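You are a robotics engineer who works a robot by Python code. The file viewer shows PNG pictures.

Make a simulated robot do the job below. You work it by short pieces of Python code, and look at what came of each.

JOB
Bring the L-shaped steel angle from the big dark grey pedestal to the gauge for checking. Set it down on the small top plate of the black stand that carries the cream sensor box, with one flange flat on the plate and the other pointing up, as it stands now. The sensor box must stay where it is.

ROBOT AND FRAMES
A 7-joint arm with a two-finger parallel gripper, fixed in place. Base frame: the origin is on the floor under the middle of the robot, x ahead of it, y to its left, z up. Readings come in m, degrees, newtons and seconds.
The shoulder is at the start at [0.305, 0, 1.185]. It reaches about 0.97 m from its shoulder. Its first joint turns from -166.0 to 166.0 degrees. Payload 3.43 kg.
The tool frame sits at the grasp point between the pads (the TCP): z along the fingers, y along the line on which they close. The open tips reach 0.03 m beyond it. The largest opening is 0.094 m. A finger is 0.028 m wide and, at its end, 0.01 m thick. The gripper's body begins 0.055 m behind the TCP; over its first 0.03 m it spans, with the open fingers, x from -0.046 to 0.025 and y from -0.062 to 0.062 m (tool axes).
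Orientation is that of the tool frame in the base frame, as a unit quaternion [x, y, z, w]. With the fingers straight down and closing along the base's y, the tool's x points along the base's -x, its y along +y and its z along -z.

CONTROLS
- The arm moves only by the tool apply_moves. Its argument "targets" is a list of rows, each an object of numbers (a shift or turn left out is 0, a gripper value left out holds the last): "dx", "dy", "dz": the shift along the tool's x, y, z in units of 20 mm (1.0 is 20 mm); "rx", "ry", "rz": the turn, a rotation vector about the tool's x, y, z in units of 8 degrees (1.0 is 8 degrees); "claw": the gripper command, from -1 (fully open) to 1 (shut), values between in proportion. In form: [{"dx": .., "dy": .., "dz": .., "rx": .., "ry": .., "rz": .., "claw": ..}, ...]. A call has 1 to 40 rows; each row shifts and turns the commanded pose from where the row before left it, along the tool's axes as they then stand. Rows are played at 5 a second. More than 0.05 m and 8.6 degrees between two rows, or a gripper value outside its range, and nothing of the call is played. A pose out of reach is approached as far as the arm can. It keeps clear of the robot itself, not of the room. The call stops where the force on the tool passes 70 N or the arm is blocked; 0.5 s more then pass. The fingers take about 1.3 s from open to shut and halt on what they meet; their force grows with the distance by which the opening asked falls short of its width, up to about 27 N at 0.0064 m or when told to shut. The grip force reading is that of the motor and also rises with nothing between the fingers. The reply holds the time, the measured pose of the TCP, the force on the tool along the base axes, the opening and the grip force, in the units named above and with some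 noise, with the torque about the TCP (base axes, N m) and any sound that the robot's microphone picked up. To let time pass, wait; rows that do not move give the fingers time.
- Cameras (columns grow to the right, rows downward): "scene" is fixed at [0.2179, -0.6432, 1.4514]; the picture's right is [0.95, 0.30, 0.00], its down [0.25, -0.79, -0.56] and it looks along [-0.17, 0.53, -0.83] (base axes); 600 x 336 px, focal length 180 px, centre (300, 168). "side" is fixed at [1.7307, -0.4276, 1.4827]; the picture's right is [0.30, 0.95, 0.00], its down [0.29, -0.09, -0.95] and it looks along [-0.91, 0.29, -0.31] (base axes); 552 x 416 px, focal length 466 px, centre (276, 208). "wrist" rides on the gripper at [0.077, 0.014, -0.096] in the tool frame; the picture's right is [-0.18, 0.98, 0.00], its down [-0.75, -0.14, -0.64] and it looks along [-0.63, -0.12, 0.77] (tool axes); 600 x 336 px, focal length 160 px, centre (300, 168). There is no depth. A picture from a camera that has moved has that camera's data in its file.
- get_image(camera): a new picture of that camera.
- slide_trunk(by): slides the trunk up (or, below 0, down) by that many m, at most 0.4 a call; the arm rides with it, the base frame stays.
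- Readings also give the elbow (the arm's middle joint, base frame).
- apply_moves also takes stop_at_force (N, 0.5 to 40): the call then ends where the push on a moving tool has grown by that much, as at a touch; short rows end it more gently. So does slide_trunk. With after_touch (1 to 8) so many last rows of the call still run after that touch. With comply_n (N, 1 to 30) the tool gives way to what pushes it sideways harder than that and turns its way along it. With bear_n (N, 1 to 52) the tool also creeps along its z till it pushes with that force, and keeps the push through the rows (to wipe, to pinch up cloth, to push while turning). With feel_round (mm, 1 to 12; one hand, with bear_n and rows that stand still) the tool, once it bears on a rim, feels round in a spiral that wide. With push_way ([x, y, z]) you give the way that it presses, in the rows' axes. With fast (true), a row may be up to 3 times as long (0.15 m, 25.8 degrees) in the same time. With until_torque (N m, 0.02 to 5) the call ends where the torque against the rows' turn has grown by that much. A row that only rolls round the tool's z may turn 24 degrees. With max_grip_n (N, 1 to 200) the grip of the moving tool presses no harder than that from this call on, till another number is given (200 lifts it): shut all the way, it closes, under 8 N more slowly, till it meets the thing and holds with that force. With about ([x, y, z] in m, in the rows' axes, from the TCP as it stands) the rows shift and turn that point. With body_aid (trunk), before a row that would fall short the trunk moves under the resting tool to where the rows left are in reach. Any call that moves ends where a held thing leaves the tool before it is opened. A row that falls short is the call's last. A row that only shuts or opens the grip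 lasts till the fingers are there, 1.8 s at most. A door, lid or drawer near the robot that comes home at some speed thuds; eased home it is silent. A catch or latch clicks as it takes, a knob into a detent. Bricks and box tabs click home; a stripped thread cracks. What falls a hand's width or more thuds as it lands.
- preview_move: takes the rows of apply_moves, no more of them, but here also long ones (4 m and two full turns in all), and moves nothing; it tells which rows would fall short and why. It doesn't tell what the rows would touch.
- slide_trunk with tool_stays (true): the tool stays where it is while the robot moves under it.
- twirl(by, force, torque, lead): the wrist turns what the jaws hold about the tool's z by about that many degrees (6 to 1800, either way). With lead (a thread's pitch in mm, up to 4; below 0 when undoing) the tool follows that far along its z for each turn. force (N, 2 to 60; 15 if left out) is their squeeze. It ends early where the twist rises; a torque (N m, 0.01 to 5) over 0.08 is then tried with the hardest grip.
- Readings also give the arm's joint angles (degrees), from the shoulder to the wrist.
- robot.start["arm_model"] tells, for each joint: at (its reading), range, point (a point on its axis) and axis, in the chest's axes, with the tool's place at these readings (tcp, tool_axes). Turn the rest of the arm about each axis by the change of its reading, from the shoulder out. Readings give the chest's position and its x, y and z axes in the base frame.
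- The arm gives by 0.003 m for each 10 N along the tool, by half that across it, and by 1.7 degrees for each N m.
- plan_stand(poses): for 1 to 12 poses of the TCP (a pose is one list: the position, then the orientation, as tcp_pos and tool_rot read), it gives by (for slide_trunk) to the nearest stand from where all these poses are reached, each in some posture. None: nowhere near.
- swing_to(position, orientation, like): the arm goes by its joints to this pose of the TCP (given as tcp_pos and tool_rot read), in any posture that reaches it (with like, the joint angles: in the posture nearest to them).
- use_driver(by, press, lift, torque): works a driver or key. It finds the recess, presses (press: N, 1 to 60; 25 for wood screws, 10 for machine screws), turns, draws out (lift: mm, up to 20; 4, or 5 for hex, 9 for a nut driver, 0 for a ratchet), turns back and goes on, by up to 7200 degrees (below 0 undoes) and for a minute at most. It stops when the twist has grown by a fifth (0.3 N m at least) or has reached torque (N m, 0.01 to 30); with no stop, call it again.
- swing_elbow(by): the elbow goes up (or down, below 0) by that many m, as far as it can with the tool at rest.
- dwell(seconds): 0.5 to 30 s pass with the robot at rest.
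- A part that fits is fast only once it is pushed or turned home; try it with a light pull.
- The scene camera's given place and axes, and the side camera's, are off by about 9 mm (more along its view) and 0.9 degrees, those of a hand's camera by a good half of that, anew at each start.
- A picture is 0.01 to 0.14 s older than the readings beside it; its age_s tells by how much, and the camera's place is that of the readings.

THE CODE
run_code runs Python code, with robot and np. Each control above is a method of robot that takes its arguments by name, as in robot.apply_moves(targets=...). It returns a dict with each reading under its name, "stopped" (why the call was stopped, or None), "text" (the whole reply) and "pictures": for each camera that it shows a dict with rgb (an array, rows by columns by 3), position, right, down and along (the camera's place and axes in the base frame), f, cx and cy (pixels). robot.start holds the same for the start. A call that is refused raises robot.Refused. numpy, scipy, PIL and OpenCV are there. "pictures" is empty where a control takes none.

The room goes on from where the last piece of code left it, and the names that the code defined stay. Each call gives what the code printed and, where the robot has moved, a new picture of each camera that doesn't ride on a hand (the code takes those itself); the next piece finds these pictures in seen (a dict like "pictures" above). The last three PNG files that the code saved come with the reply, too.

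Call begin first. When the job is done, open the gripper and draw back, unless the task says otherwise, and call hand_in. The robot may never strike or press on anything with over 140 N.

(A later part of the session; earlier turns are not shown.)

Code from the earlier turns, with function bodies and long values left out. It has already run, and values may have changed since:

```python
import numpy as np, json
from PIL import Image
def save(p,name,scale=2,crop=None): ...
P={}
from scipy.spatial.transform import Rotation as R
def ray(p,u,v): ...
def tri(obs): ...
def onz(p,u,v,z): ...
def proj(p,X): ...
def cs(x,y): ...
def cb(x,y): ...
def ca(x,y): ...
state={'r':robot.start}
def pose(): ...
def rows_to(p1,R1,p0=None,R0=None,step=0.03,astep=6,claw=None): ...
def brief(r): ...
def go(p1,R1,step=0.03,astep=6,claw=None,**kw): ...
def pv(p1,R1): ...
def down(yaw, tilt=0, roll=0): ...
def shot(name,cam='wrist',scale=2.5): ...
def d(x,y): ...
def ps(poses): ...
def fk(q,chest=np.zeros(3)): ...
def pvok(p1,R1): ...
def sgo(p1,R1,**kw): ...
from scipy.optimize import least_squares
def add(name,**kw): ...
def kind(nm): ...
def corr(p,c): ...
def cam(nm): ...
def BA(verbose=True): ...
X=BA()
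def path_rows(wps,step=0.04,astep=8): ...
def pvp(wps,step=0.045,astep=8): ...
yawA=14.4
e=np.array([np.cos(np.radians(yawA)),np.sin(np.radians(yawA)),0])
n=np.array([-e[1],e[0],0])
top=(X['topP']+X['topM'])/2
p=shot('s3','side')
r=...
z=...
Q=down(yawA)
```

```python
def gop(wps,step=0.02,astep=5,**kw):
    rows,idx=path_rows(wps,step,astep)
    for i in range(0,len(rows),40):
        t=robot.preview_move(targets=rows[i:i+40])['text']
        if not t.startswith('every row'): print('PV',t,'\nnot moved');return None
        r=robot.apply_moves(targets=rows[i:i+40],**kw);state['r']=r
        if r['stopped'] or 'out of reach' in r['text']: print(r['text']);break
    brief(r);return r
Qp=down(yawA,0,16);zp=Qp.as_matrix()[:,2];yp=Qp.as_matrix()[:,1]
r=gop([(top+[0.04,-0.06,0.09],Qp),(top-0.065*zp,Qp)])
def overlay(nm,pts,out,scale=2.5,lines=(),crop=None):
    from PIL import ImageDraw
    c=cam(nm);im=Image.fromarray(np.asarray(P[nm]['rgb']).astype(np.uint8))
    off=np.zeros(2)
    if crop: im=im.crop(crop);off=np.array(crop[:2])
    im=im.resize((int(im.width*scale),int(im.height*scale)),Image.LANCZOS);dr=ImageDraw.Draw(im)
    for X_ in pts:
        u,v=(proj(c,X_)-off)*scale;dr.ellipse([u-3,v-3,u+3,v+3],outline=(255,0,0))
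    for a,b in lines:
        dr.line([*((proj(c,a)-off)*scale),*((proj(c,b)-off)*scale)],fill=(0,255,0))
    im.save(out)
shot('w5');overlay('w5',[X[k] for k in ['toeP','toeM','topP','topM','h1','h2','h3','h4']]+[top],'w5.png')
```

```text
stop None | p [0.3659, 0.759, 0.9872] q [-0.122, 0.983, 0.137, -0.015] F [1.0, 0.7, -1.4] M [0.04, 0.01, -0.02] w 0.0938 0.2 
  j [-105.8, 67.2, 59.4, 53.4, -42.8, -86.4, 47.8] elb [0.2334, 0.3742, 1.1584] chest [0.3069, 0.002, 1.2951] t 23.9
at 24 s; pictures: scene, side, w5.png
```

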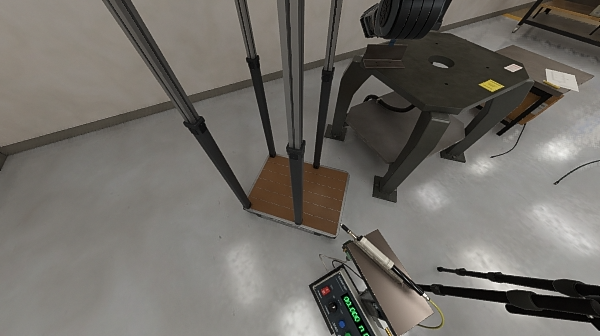

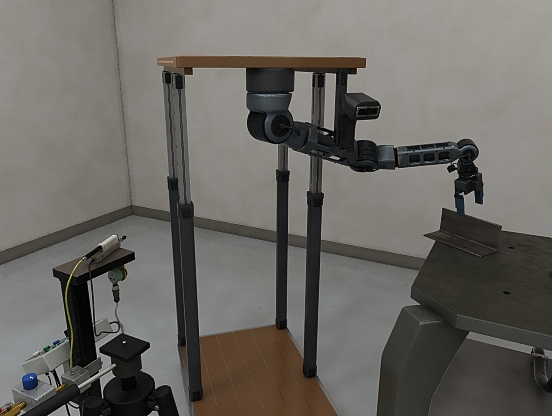

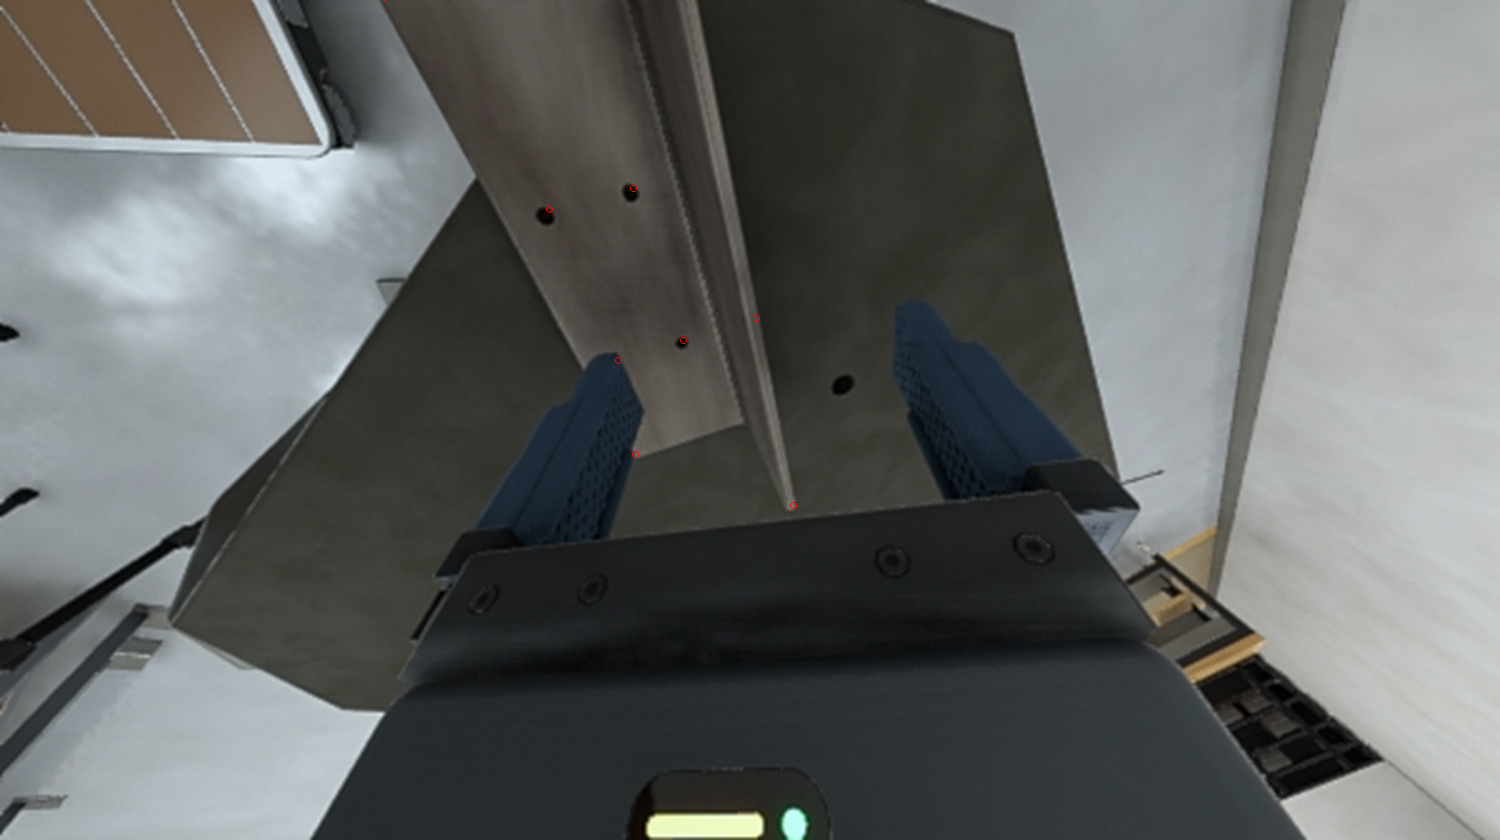

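```python
add('h3',w5=d(545,216));add('h4',w5=d(630,192));add('h2',w5=d(682,343));add('topP',w5=d(790,509));add('toeP',w5=d(638,457))
X=BA(False)
for k in ['toeP','toeM','topP','topM','h1','h2','h3','h4','hole','corner']: print(k,X[k].round(4))
top=(X['topP']+X['topM'])/2;print(top, [onz(cam('w5'),*d(*q),top[2]) for q in [(682,0),(698,0),(745,320),(757,320)]])
T0=top-0.004*yp
pvp([(T0,Qp),(T0+[0.15,-0.15,0],Qp)],step=0.01)
```

```text
wrist [-1.9 -0.6  2.6] [-0.17 -0.25 -0.04] 0.0003
side [ 4.7 -1.7  8. ] [ 0.23 -0.25 -0.28] 0.0001
scene [-0. -0. -0.] [-0. -0.  0.] -0.0
toeP [0.5091 0.7129 0.8298]
toeM [0.263  0.6472 0.8302]
topP [0.4847 0.8042 0.9284]
topM [0.2387 0.7411 0.927 ]
h1 [0.4244 0.7108 0.8327]
h2 [0.4135 0.7536 0.8334]
h3 [0.3372 0.6874 0.8336]
h4 [0.3259 0.7311 0.8335]
hole [0.7473 0.6024 0.8277]
corner [0.6182 0.3661 0.8215]
[0.36169346 0.77269202 0.92771322] [array([0.2683, 0.748 , 0.9277]), array([0.2679, 0.7523, 0.9277]), array([0.3596, 0.7695, 0.9277]), array([0.3599, 0.7748, 0.9277])]
[7, 29] every row is in reach
at 24 s; pictures: scene, side
```

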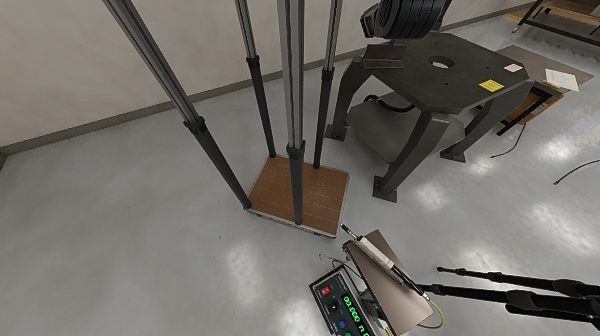

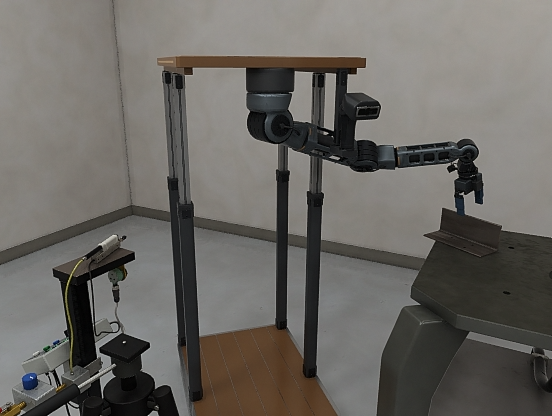

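```python
T0=top-0.004*yp-0.008*e
r=gop([(T0,Qp)],step=0.01,stop_at_force=8)
shot('w6')
if r and not r['stopped']:
    r=robot.apply_moves(targets=[dict(claw=0.2)]*4,max_grip_n=12);state['r']=r;brief(r)
    r=robot.apply_moves(targets=[dict(claw=1.0)]+[dict(dx=0.0)]*6,max_grip_n=12);state['r']=r;print(r['text'])
    shot('w7');p=shot('s4','side');save(p,'s4.png',7,(400,140,552,280))
```

```text
stop None | p [0.3532, 0.7666, 0.9277] q [-0.126, 0.982, 0.137, -0.016] F [-0.4, -0.1, -0.3] M [0.01, 0.01, -0.01] w 0.0938 0.2 
  j [-103.4, 64.9, 59.0, 44.5, -41.1, -78.7, 50.9] elb [0.253, 0.3694, 1.1424] chest [0.3069, 0.002, 1.2951] t 26.8
stop None | p [0.3531, 0.7664, 0.9277] q [-0.126, 0.982, 0.138, -0.016] F [-0.8, 1.3, -0.1] M [0.01, 0.0, 0.0] w 0.0382 0.0 
  j [-103.4, 64.8, 58.9, 44.7, -41.0, -78.8, 50.9] elb [0.253, 0.3694, 1.1424] chest [0.3069, 0.002, 1.2951] t 30.6
time_s: 34.6
tcp_pos: [0.3526, 0.7678, 0.9318]
tool_rot: [-0.129, 0.982, 0.14, -0.018]
ft_force: [-3.2, 8.2, 8.4]
mean force: [-2.63, 5.97, 6.3]
moment: [-0.04, -0.01, 0.28]
grip_width: 0.0143
gripper_force: 10.4
joint angles: [-103.3, 65.1, 58.7, 44.6, -40.6, -78.9, 50.6]
elbow: [0.2485, 0.3728, 1.1455]
joints allow a turn about the tool's z of: [130.0, -190.0]
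trunk travel left (down, up): [-0.41, 0.08]
chest position: [0.3066, 0.002, 1.2952]
chest axes: [[1.0, 0.0, -0.0008], [0.0, 1.0, -0.0016], [0.0008, 0.0016, 1.0]]
at 35 s; pictures: scene, side, w6.png, w7.png, s4.png
```

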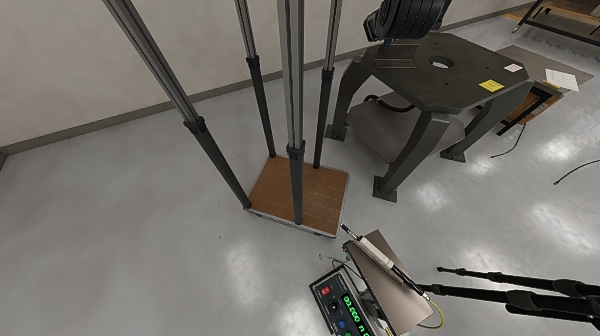

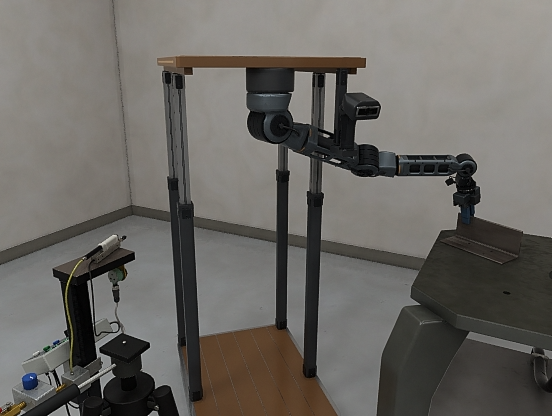

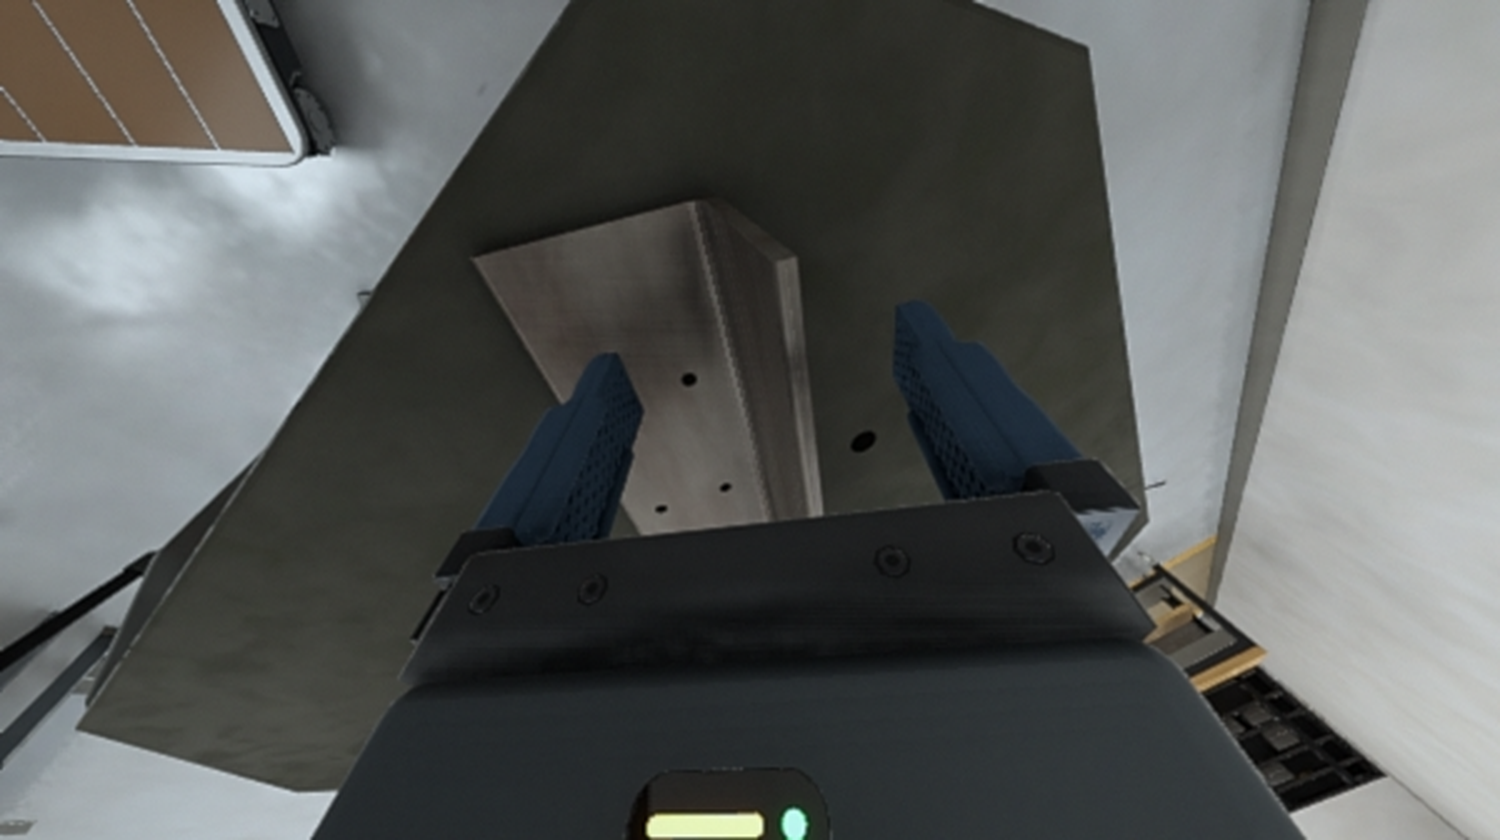

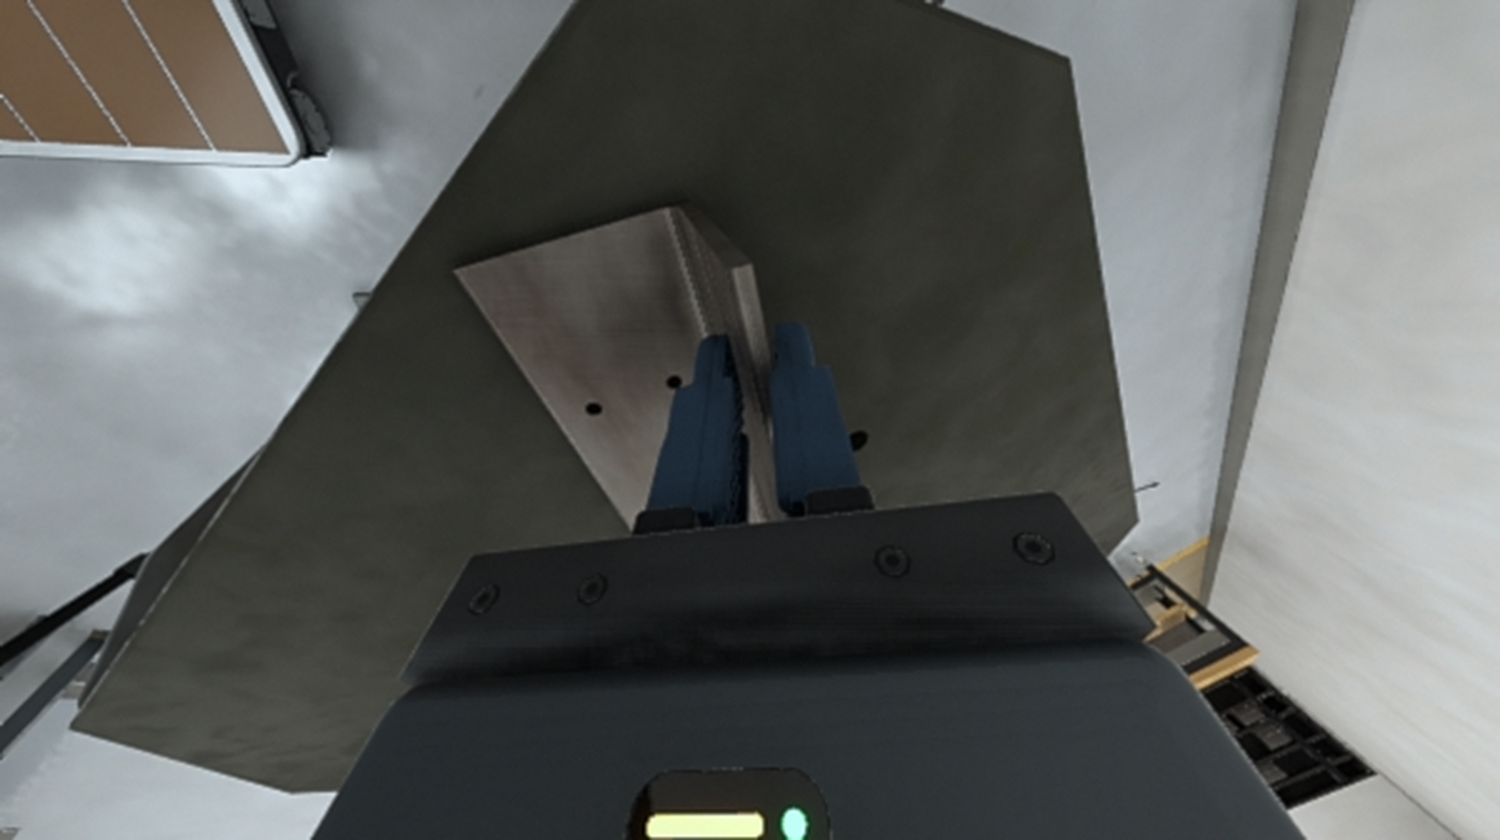

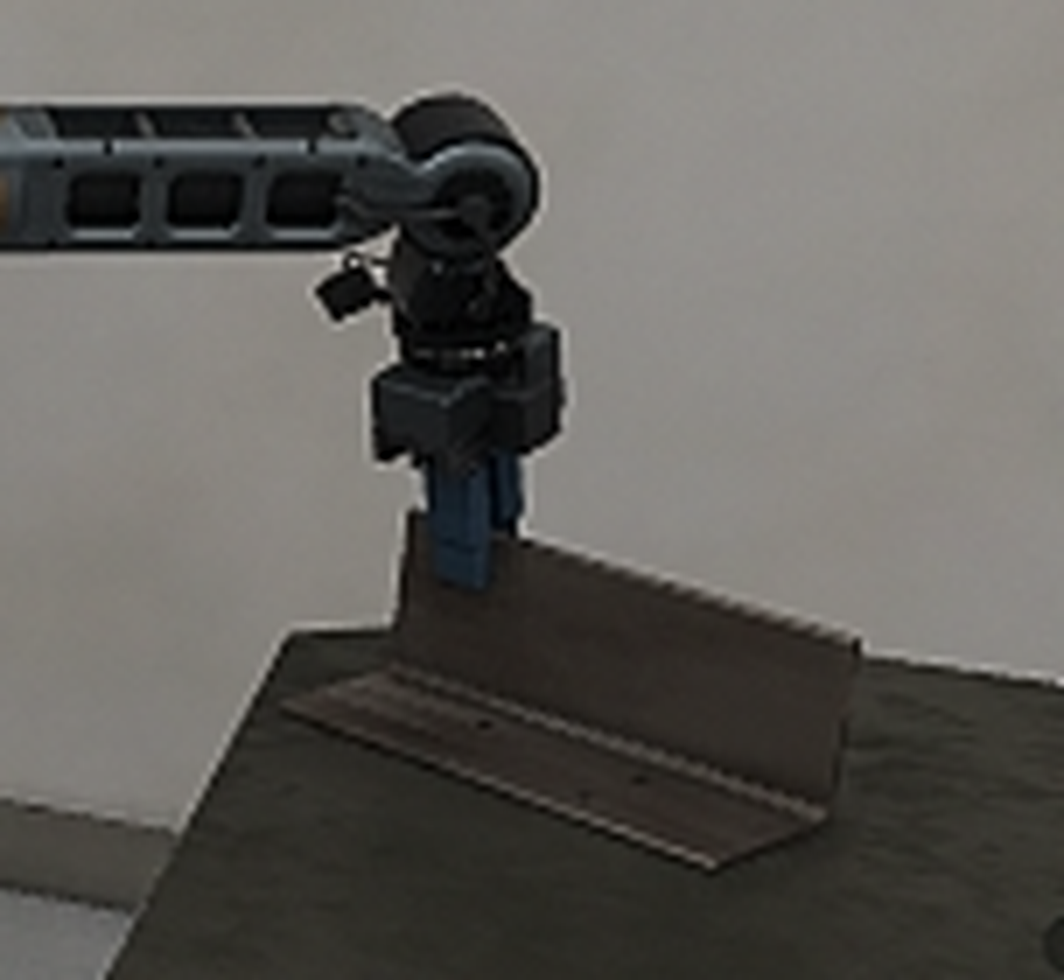

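```python
r=robot.apply_moves(targets=[dict(claw=0.5)]*3+[dict(claw=-0.2)]*3+[dict(claw=-1.0)]*4);state['r']=r;print(r['text'])
r=gop([(T0-0.08*zp,Qp)],step=0.01,stop_at_force=8)
shot('w8');p=shot('s5','side');save(p,'s5.png',8,(420,190,540,270));p=shot('c5','scene');save(p,'c5.png',10,(340,20,460,100))
```

```text
time_s: 39.2
tcp_pos: [0.3522, 0.7678, 0.932]
tool_rot: [-0.132, 0.982, 0.137, -0.02]
ft_force: [0.0, 0.1, -0.2]
mean force: [-0.08, 0.46, 0.07]
moment: [-0.02, -0.01, -0.03]
grip_width: 0.0937
gripper_force: 0.1
joint angles: [-103.0, 65.4, 58.6, 43.8, -40.7, -79.2, 50.6]
elbow: [0.2531, 0.3727, 1.148]
joints allow a turn about the tool's z of: [120.0, -170.0]
trunk travel left (down, up): [-0.411, 0.079]
chest position: [0.3069, 0.002, 1.2951]
chest axes: [[1.0, 0.0, -0.001], [0.0, 1.0, -0.0015], [0.001, 0.0015, 1.0]]
stop None | p [0.3616, 0.7416, 0.9989] q [-0.116, 0.983, 0.139, -0.014] F [-0.8, 0.8, -0.2] M [-0.01, -0.01, 0.02] w 0.0937 0.0 
  j [-108.3, 65.0, 57.6, 60.6, -40.8, -90.5, 47.2] elb [0.2196, 0.363, 1.1439] chest [0.3069, 0.0019, 1.2951] t 42.7
at 43 s; pictures: scene, side, w8.png, s5.png, c5.png
```

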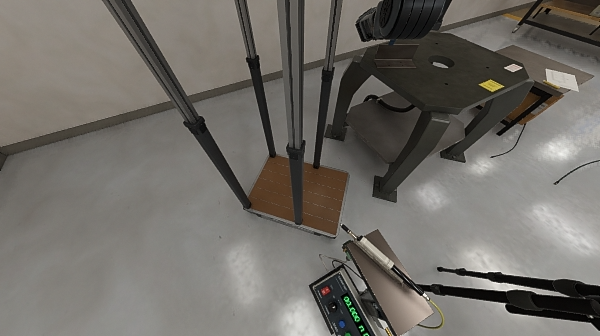

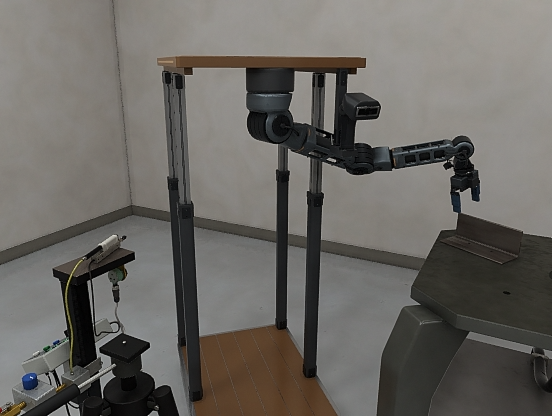

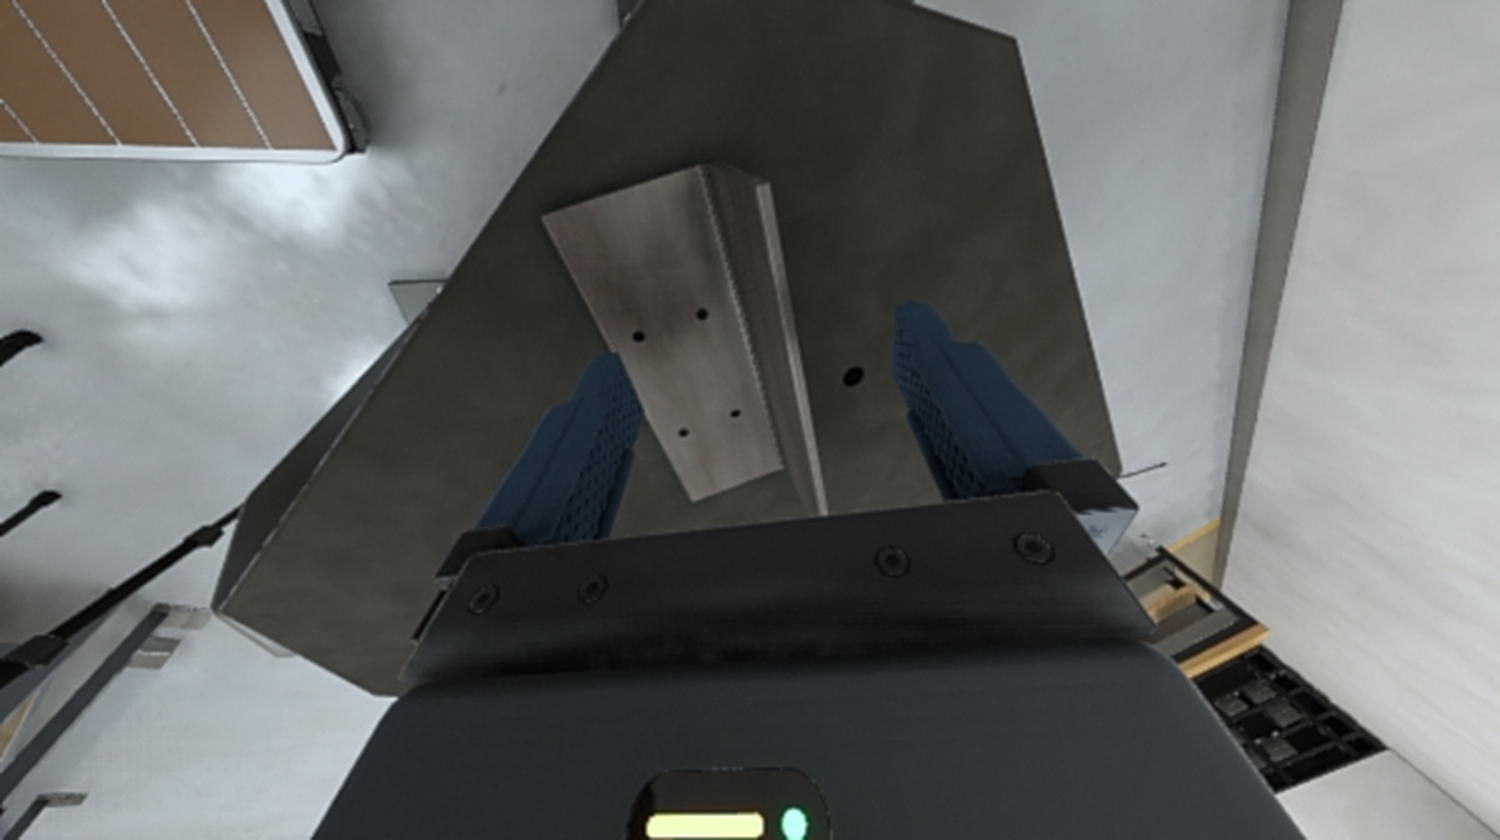

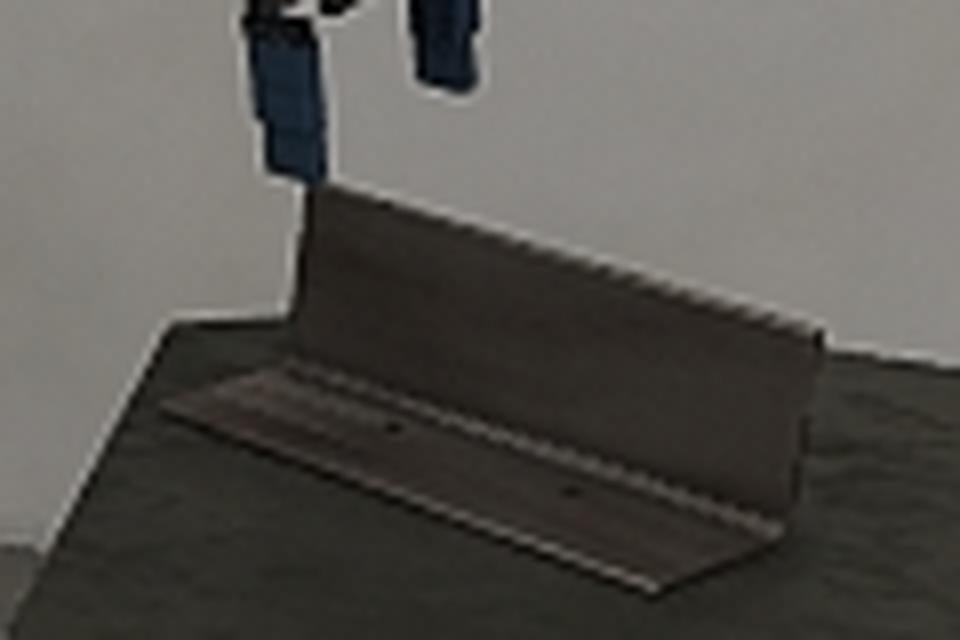

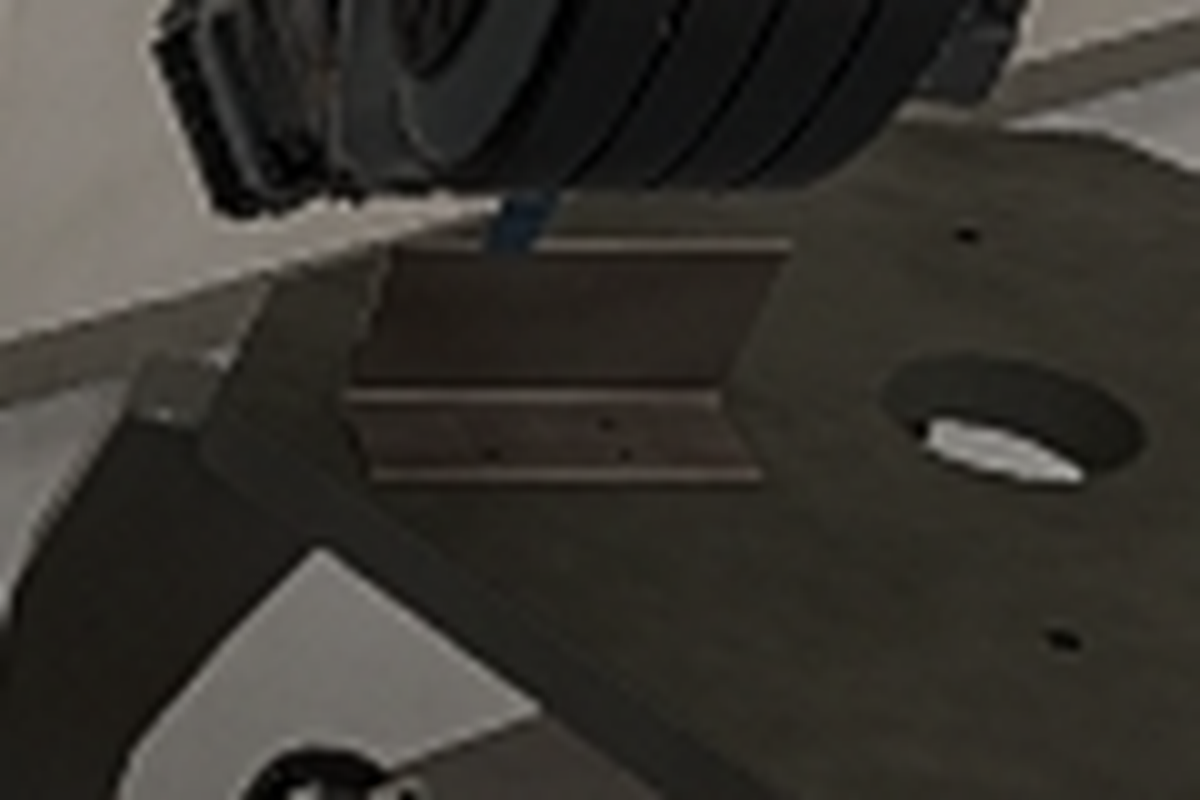

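```python
dv=(X['topP']-X['topM'])+(X['toeP']-X['toeM']);yaw0=np.arctan2(dv[1],dv[0])
O0=np.array([top[0],top[1],0.0]);Rz0=R.from_euler('z',yaw0)
LOC={k:Rz0.inv().apply(X[k]-O0) for k in ['toeP','toeM','topP','topM','h1','h2','h3','h4']}
for k in LOC: print(k,LOC[k].round(4))
def fit_angle(obs,x0,dz=False):
    cams={v:cam(v) for v in obs}
    def res(x):
        Rz=R.from_euler('z',x[2]);o=np.array([x[0],x[1],x[3] if dz else 0])
        return np.concatenate([proj(cams[v],Rz.apply(LOC[k])+o)-np.array(uv) for v in obs for k,uv in obs[v].items()]+[[x[3]*1.0]])
    sol=least_squares(res,[*x0,0],x_scale=0.01);print('fit',sol.x[:2].round(4),np.degrees(sol.x[2]).round(2),'dz',sol.x[3].round(4),'res',np.linalg.norm(sol.fun[:-1].reshape(-1,2),axis=1).round(1))
    return sol.x
def c5(x,y): return 420+x/8,190+y/8
ob={'w8':dict(toeM=d(542,217),toeP=d(693,502),topM=d(763,184),h1=d(683,432),h2=d(735,413),h3=d(638,336),h4=d(702,314)),
    's5':dict(toeM=c5(160,405),toeP=c5(655,590),topM=c5(312,183),topP=c5(822,333))}
xa=fit_angle(ob,[0.44,0.79,yaw0]);fit_angle(ob,[0.44,0.79,yaw0],True)
```

```text
toeP [ 0.1274 -0.0952  0.8298]
toeM [-0.1273 -0.0964  0.8302]
topP [ 1.270e-01 -6.000e-04  9.284e-01]
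topM [-1.27e-01  6.00e-04  9.27e-01]
h1 [ 0.045  -0.0757  0.8327]
h2 [ 0.0453 -0.0316  0.8334]
h3 [-0.0453 -0.0763  0.8336]
h4 [-0.0452 -0.0311  0.8335]
fit [0.4323 0.7971] 15.83 dz 0.0 res [1.1 1.  0.4 0.3 0.6 0.3 0.4 0.5 1.  0.3 0.2]
fit [0.4321 0.7971] 15.84 dz 0.0006 res [1.1 0.8 0.3 0.4 0.7 0.4 0.4 0.4 0.9 0.5 0.2]
at 43 s; pictures: none, as the robot has not moved
```

```python
yawA=np.degrees(xa[2]);e=np.array([np.cos(xa[2]),np.sin(xa[2]),0]);n=np.array([-e[1],e[0],0])
top=np.array([xa[0],xa[1],0.9277])
for tilt in [0,12]:
  for roll in [14,18,22,26]:
    Q=down(yawA,tilt,roll);z=Q.as_matrix()[:,2];T=top-0.005*Q.as_matrix()[:,1]
    print('pinch',tilt,roll,(T-0.205*z).round(3),end=' ')
    pvp([(T-0.065*z,Q),(T,Q),(T+[0.06,-0.15,0],Q)],step=0.012,astep=3)
```

```text
pinch 0 14 [0.447 0.745 1.125] [8, 14, 28] would fall short: row 7, 8, 11, 12, 13, 14 (row 7: the arm would meet the robot's body; short by 0.011 m and 0.0 degrees; another posture of the arm reaches the last pose; with body_aid the robot looks for a place from which the rows are in reach)
pinch 0 18 [0.451 0.732 1.121] [8, 14, 28] would fall short: row 10, 11, 12, 13, 14 (row 10: the arm would meet the robot's body; short by 0.011 m and 0.0 degrees; another posture of the arm reaches the last pose; with body_aid the robot looks for a place from which the rows are in reach)
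pinch 0 22 [0.454 0.719 1.116] [8, 14, 28] would fall short: row 12, 13, 14 (row 12: the arm would meet the robot's body; short by 0.011 m and 0.0 degrees; another posture of the arm reaches the last pose; with body_aid the robot looks for a place from which the rows are in reach)
pinch 0 26 [0.458 0.706 1.11 ] [8, 14, 28] would fall short: row 14 (row 14: the arm would meet the robot's body; short by 0.01 m and 0.0 degrees; another posture of the arm reaches the last pose; with body_aid the robot looks for a place from which the rows are in reach)
pinch 12 14 [0.408 0.734 1.121] [7, 13, 27] would fall short: row 11, 12, 13 (row 11: the arm would meet the robot's body; short by 0.011 m and 0.0 degrees; another posture of the arm reaches the last pose; with body_aid the robot looks for a place from which the rows are in reach)
pinch 12 18 [0.412 0.721 1.117] [7, 13, 27] every row is in reach
pinch 12 22 [0.417 0.708 1.112] [7, 13, 27] every row is in reach
pinch 12 26 [0.422 0.696 1.106] [7, 13, 27] every row is in reach
at 43 s; pictures: scene, side
```

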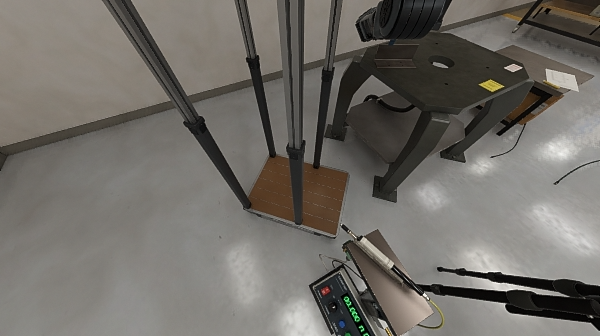

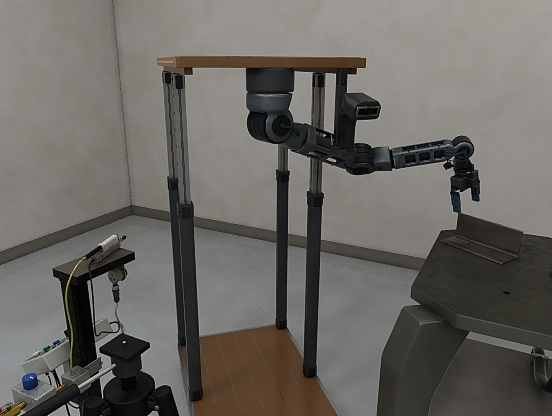

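```python
Qp=down(yawA,12,20);zp=Qp.as_matrix()[:,2];yp=Qp.as_matrix()[:,1]
T0=top-0.005*yp-0.010*e
r=gop([(T0-0.065*zp,Qp)],step=0.015,astep=3)
if r: r=gop([(T0,Qp)],step=0.01,stop_at_force=8)
print(T0.round(4),Qp.as_quat().round(3))
def angle_pts(x,dz=0):
    Rz=R.from_euler('z',x[2]);return [Rz.apply(v)+[x[0],x[1],dz] for v in LOC.values()]
shot('w9');overlay('w9',angle_pts(xa)+[top],'w9.png')
shot('s6','side');overlay('s6',angle_pts(xa)+[top],'s6.png',7,crop=(400,140,552,280))
```

```text
stop None | p [0.4192, 0.7687, 0.984] q [-0.155, 0.967, 0.186, 0.074] F [0.9, -0.4, -0.6] M [0.01, -0.01, 0.02] w 0.0937 0.0 
  j [-104.2, 63.2, 54.7, 57.5, -41.0, -78.9, 41.5] elb [0.2464, 0.3681, 1.1335] chest [0.3066, 0.0013, 1.2948] t 44.1
stop None | p [0.4237, 0.7883, 0.9276] q [-0.149, 0.968, 0.186, 0.079] F [-0.2, 0.5, 0.4] M [0.0, -0.01, 0.03] w 0.0937 0.1 
  j [-98.6, 63.3, 53.2, 42.7, -41.5, -69.0, 47.4] elb [0.2825, 0.3688, 1.1332] chest [0.3066, 0.0013, 1.2948] t 47.1
[0.4243 0.79   0.926 ] [-0.153  0.968  0.185  0.078]
at 47 s; pictures: scene, side, w9.png, s6.png
```

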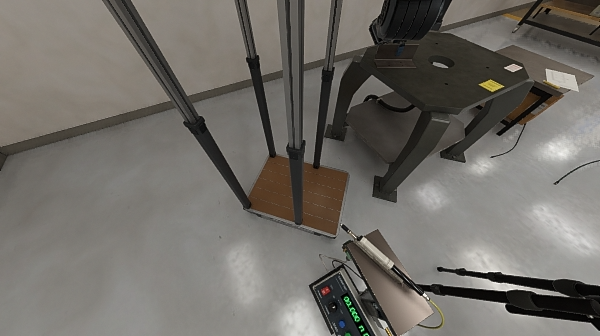

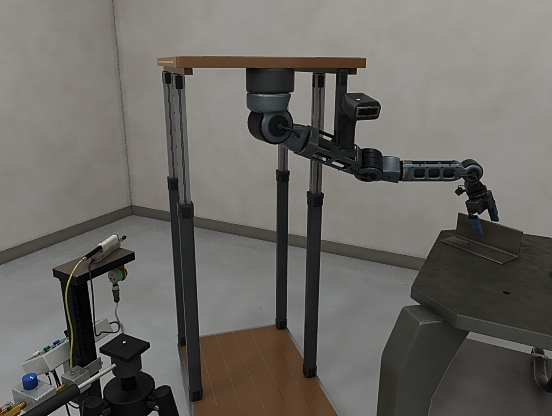

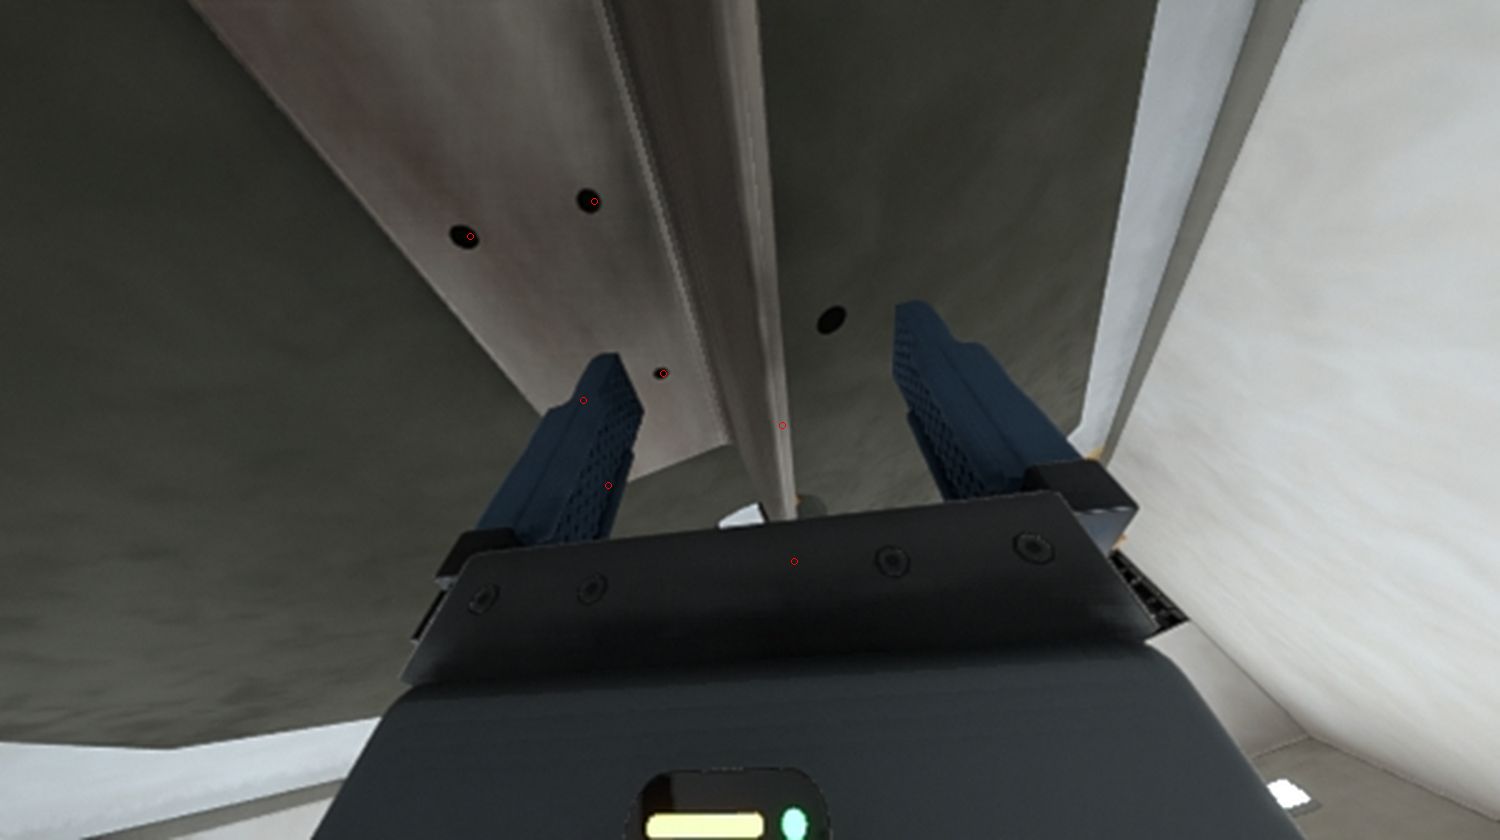

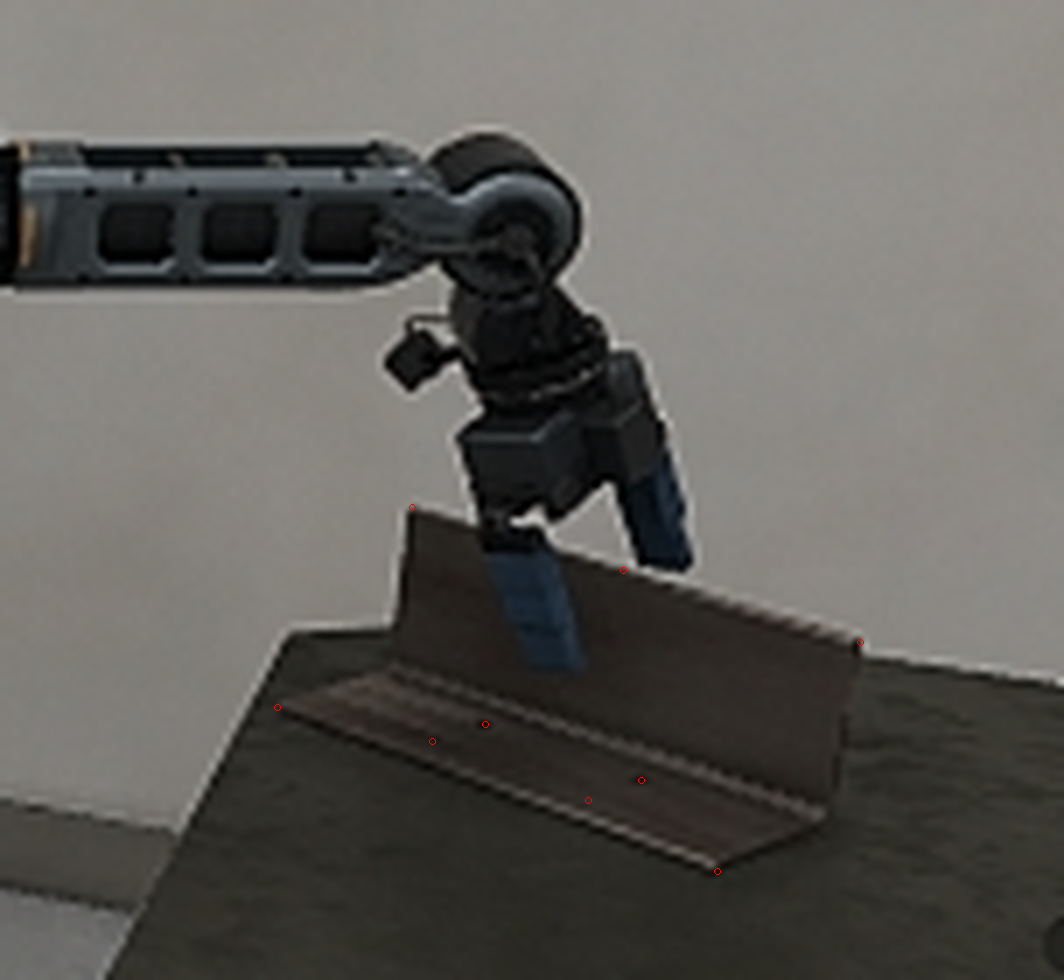

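```python
r=robot.apply_moves(targets=[dict(claw=0.3)]*3,max_grip_n=12);state['r']=r
r=robot.apply_moves(targets=[dict(claw=1.0)]+[dict(dx=0.0)]*4,max_grip_n=12);state['r']=r;brief(r)
dd=np.array([0.098,-0.157,0]);dd/=np.linalg.norm(dd)
p0,R0=pose()
r=gop([(p0+0.04*dd,R0)],step=0.005,stop_at_force=25)
shot('w10');p=shot('s7','side');save(p,'s7.png',7,(400,140,552,280))
```

```text
stop None | p [0.4224, 0.7888, 0.9288] q [-0.152, 0.968, 0.184, 0.08] F [-0.3, 7.0, -0.1] M [-0.2, -0.08, -0.14] w 0.0201 9.9 
  j [-98.5, 63.3, 52.8, 42.4, -41.5, -68.9, 47.5] elb [0.2789, 0.3713, 1.1387] chest [0.3066, 0.0017, 1.2948] t 53.0
stop None | p [0.4415, 0.7569, 0.9296] q [-0.154, 0.967, 0.187, 0.077] F [-6.0, 4.4, 4.0] M [-0.16, -0.11, -0.06] w 0.0192 10.3 
  j [-102.6, 59.2, 56.4, 56.0, -38.8, -73.8, 39.9] elb [0.2589, 0.3588, 1.1111] chest [0.3067, 0.0022, 1.297] t 55.2
at 55 s; pictures: scene, side, w10.png, s7.png
```

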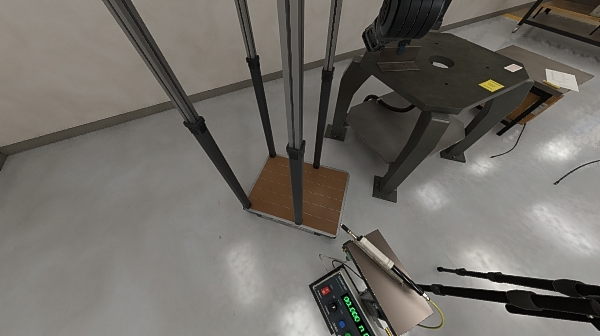

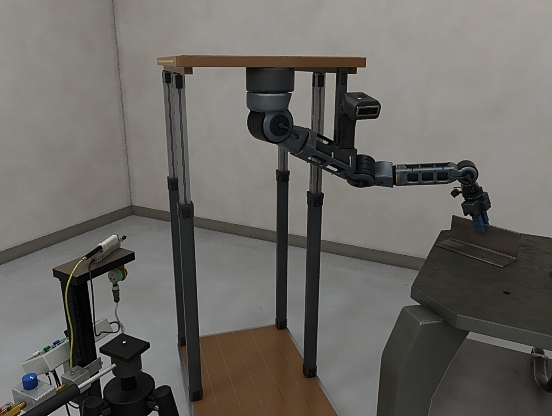

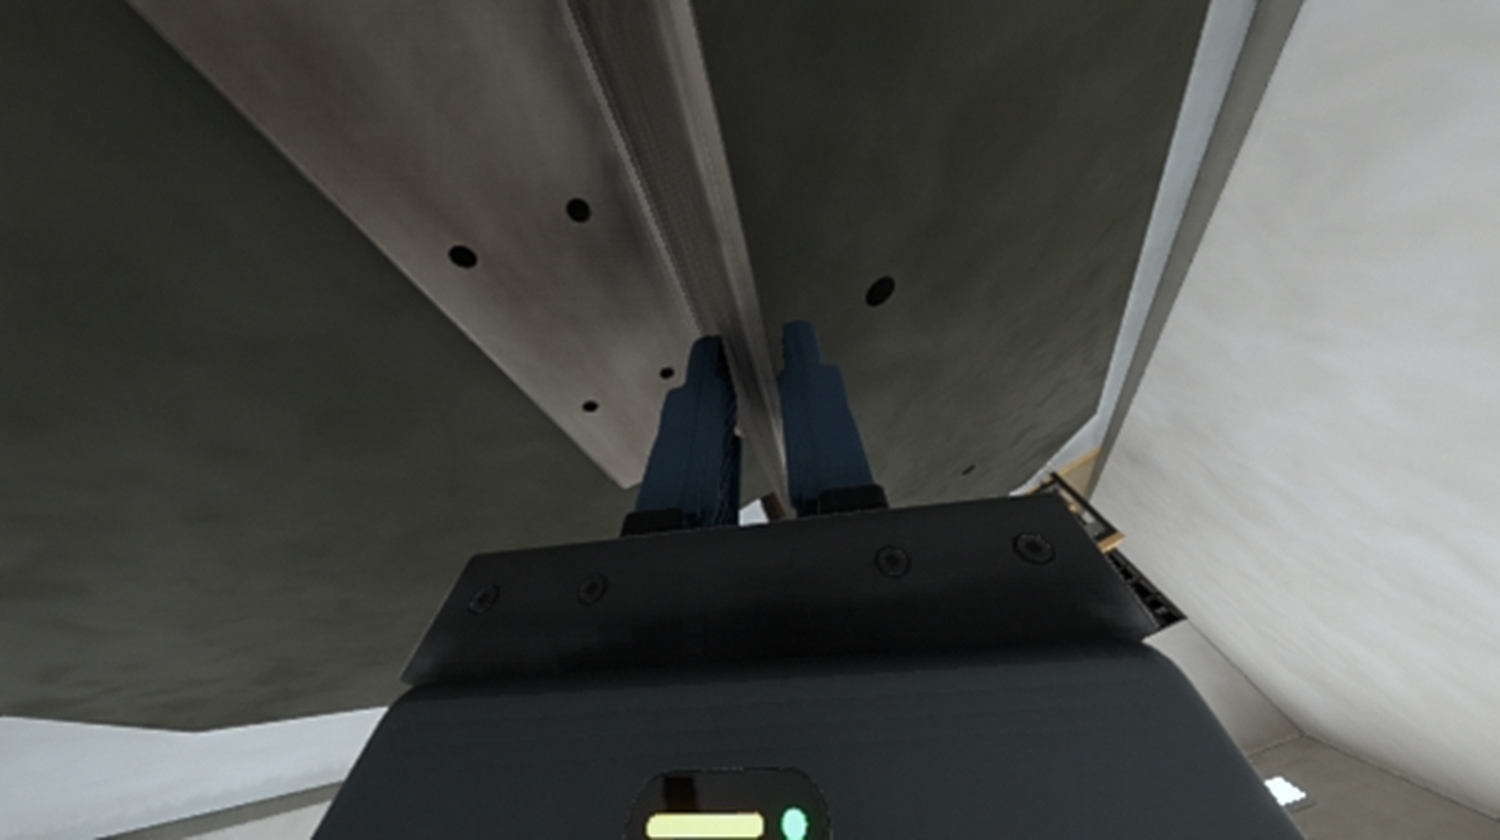

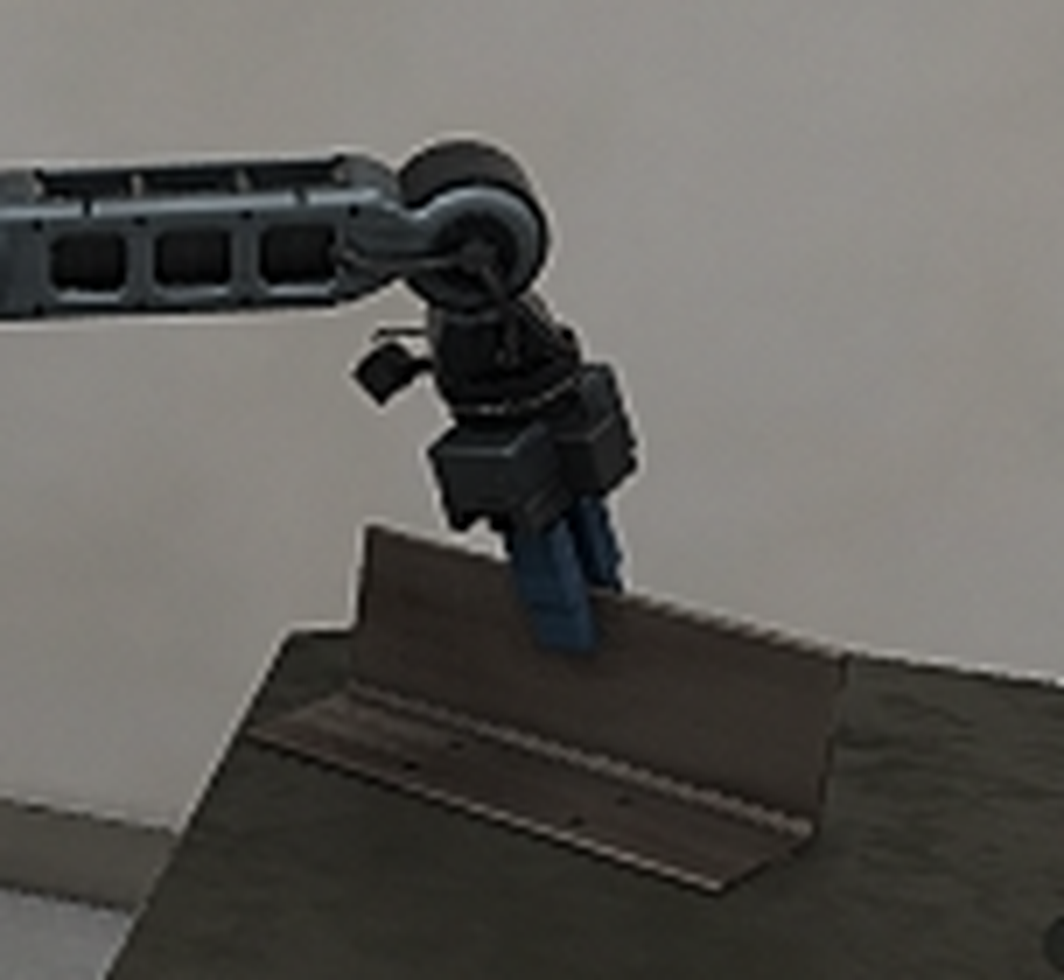

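```python
p0,R0=pose()
r=gop([(p0+0.07*dd,R0)],step=0.005,stop_at_force=25)
shot('w11');p=shot('s8','side');save(p,'s8.png',7,(400,160,552,300))
```

```text
stop None | p [0.4785, 0.6975, 0.9315] q [-0.156, 0.967, 0.185, 0.08] F [-4.9, 6.0, 4.6] M [-0.1, 0.03, 0.09] w 0.0187 9.7 
  j [-105.5, 53.1, 58.3, 72.2, -33.9, -81.6, 31.4] elb [0.2489, 0.3323, 1.0701] chest [0.3067, 0.002, 1.2969] t 58.6
at 59 s; pictures: scene, side, w11.png, s8.png
```

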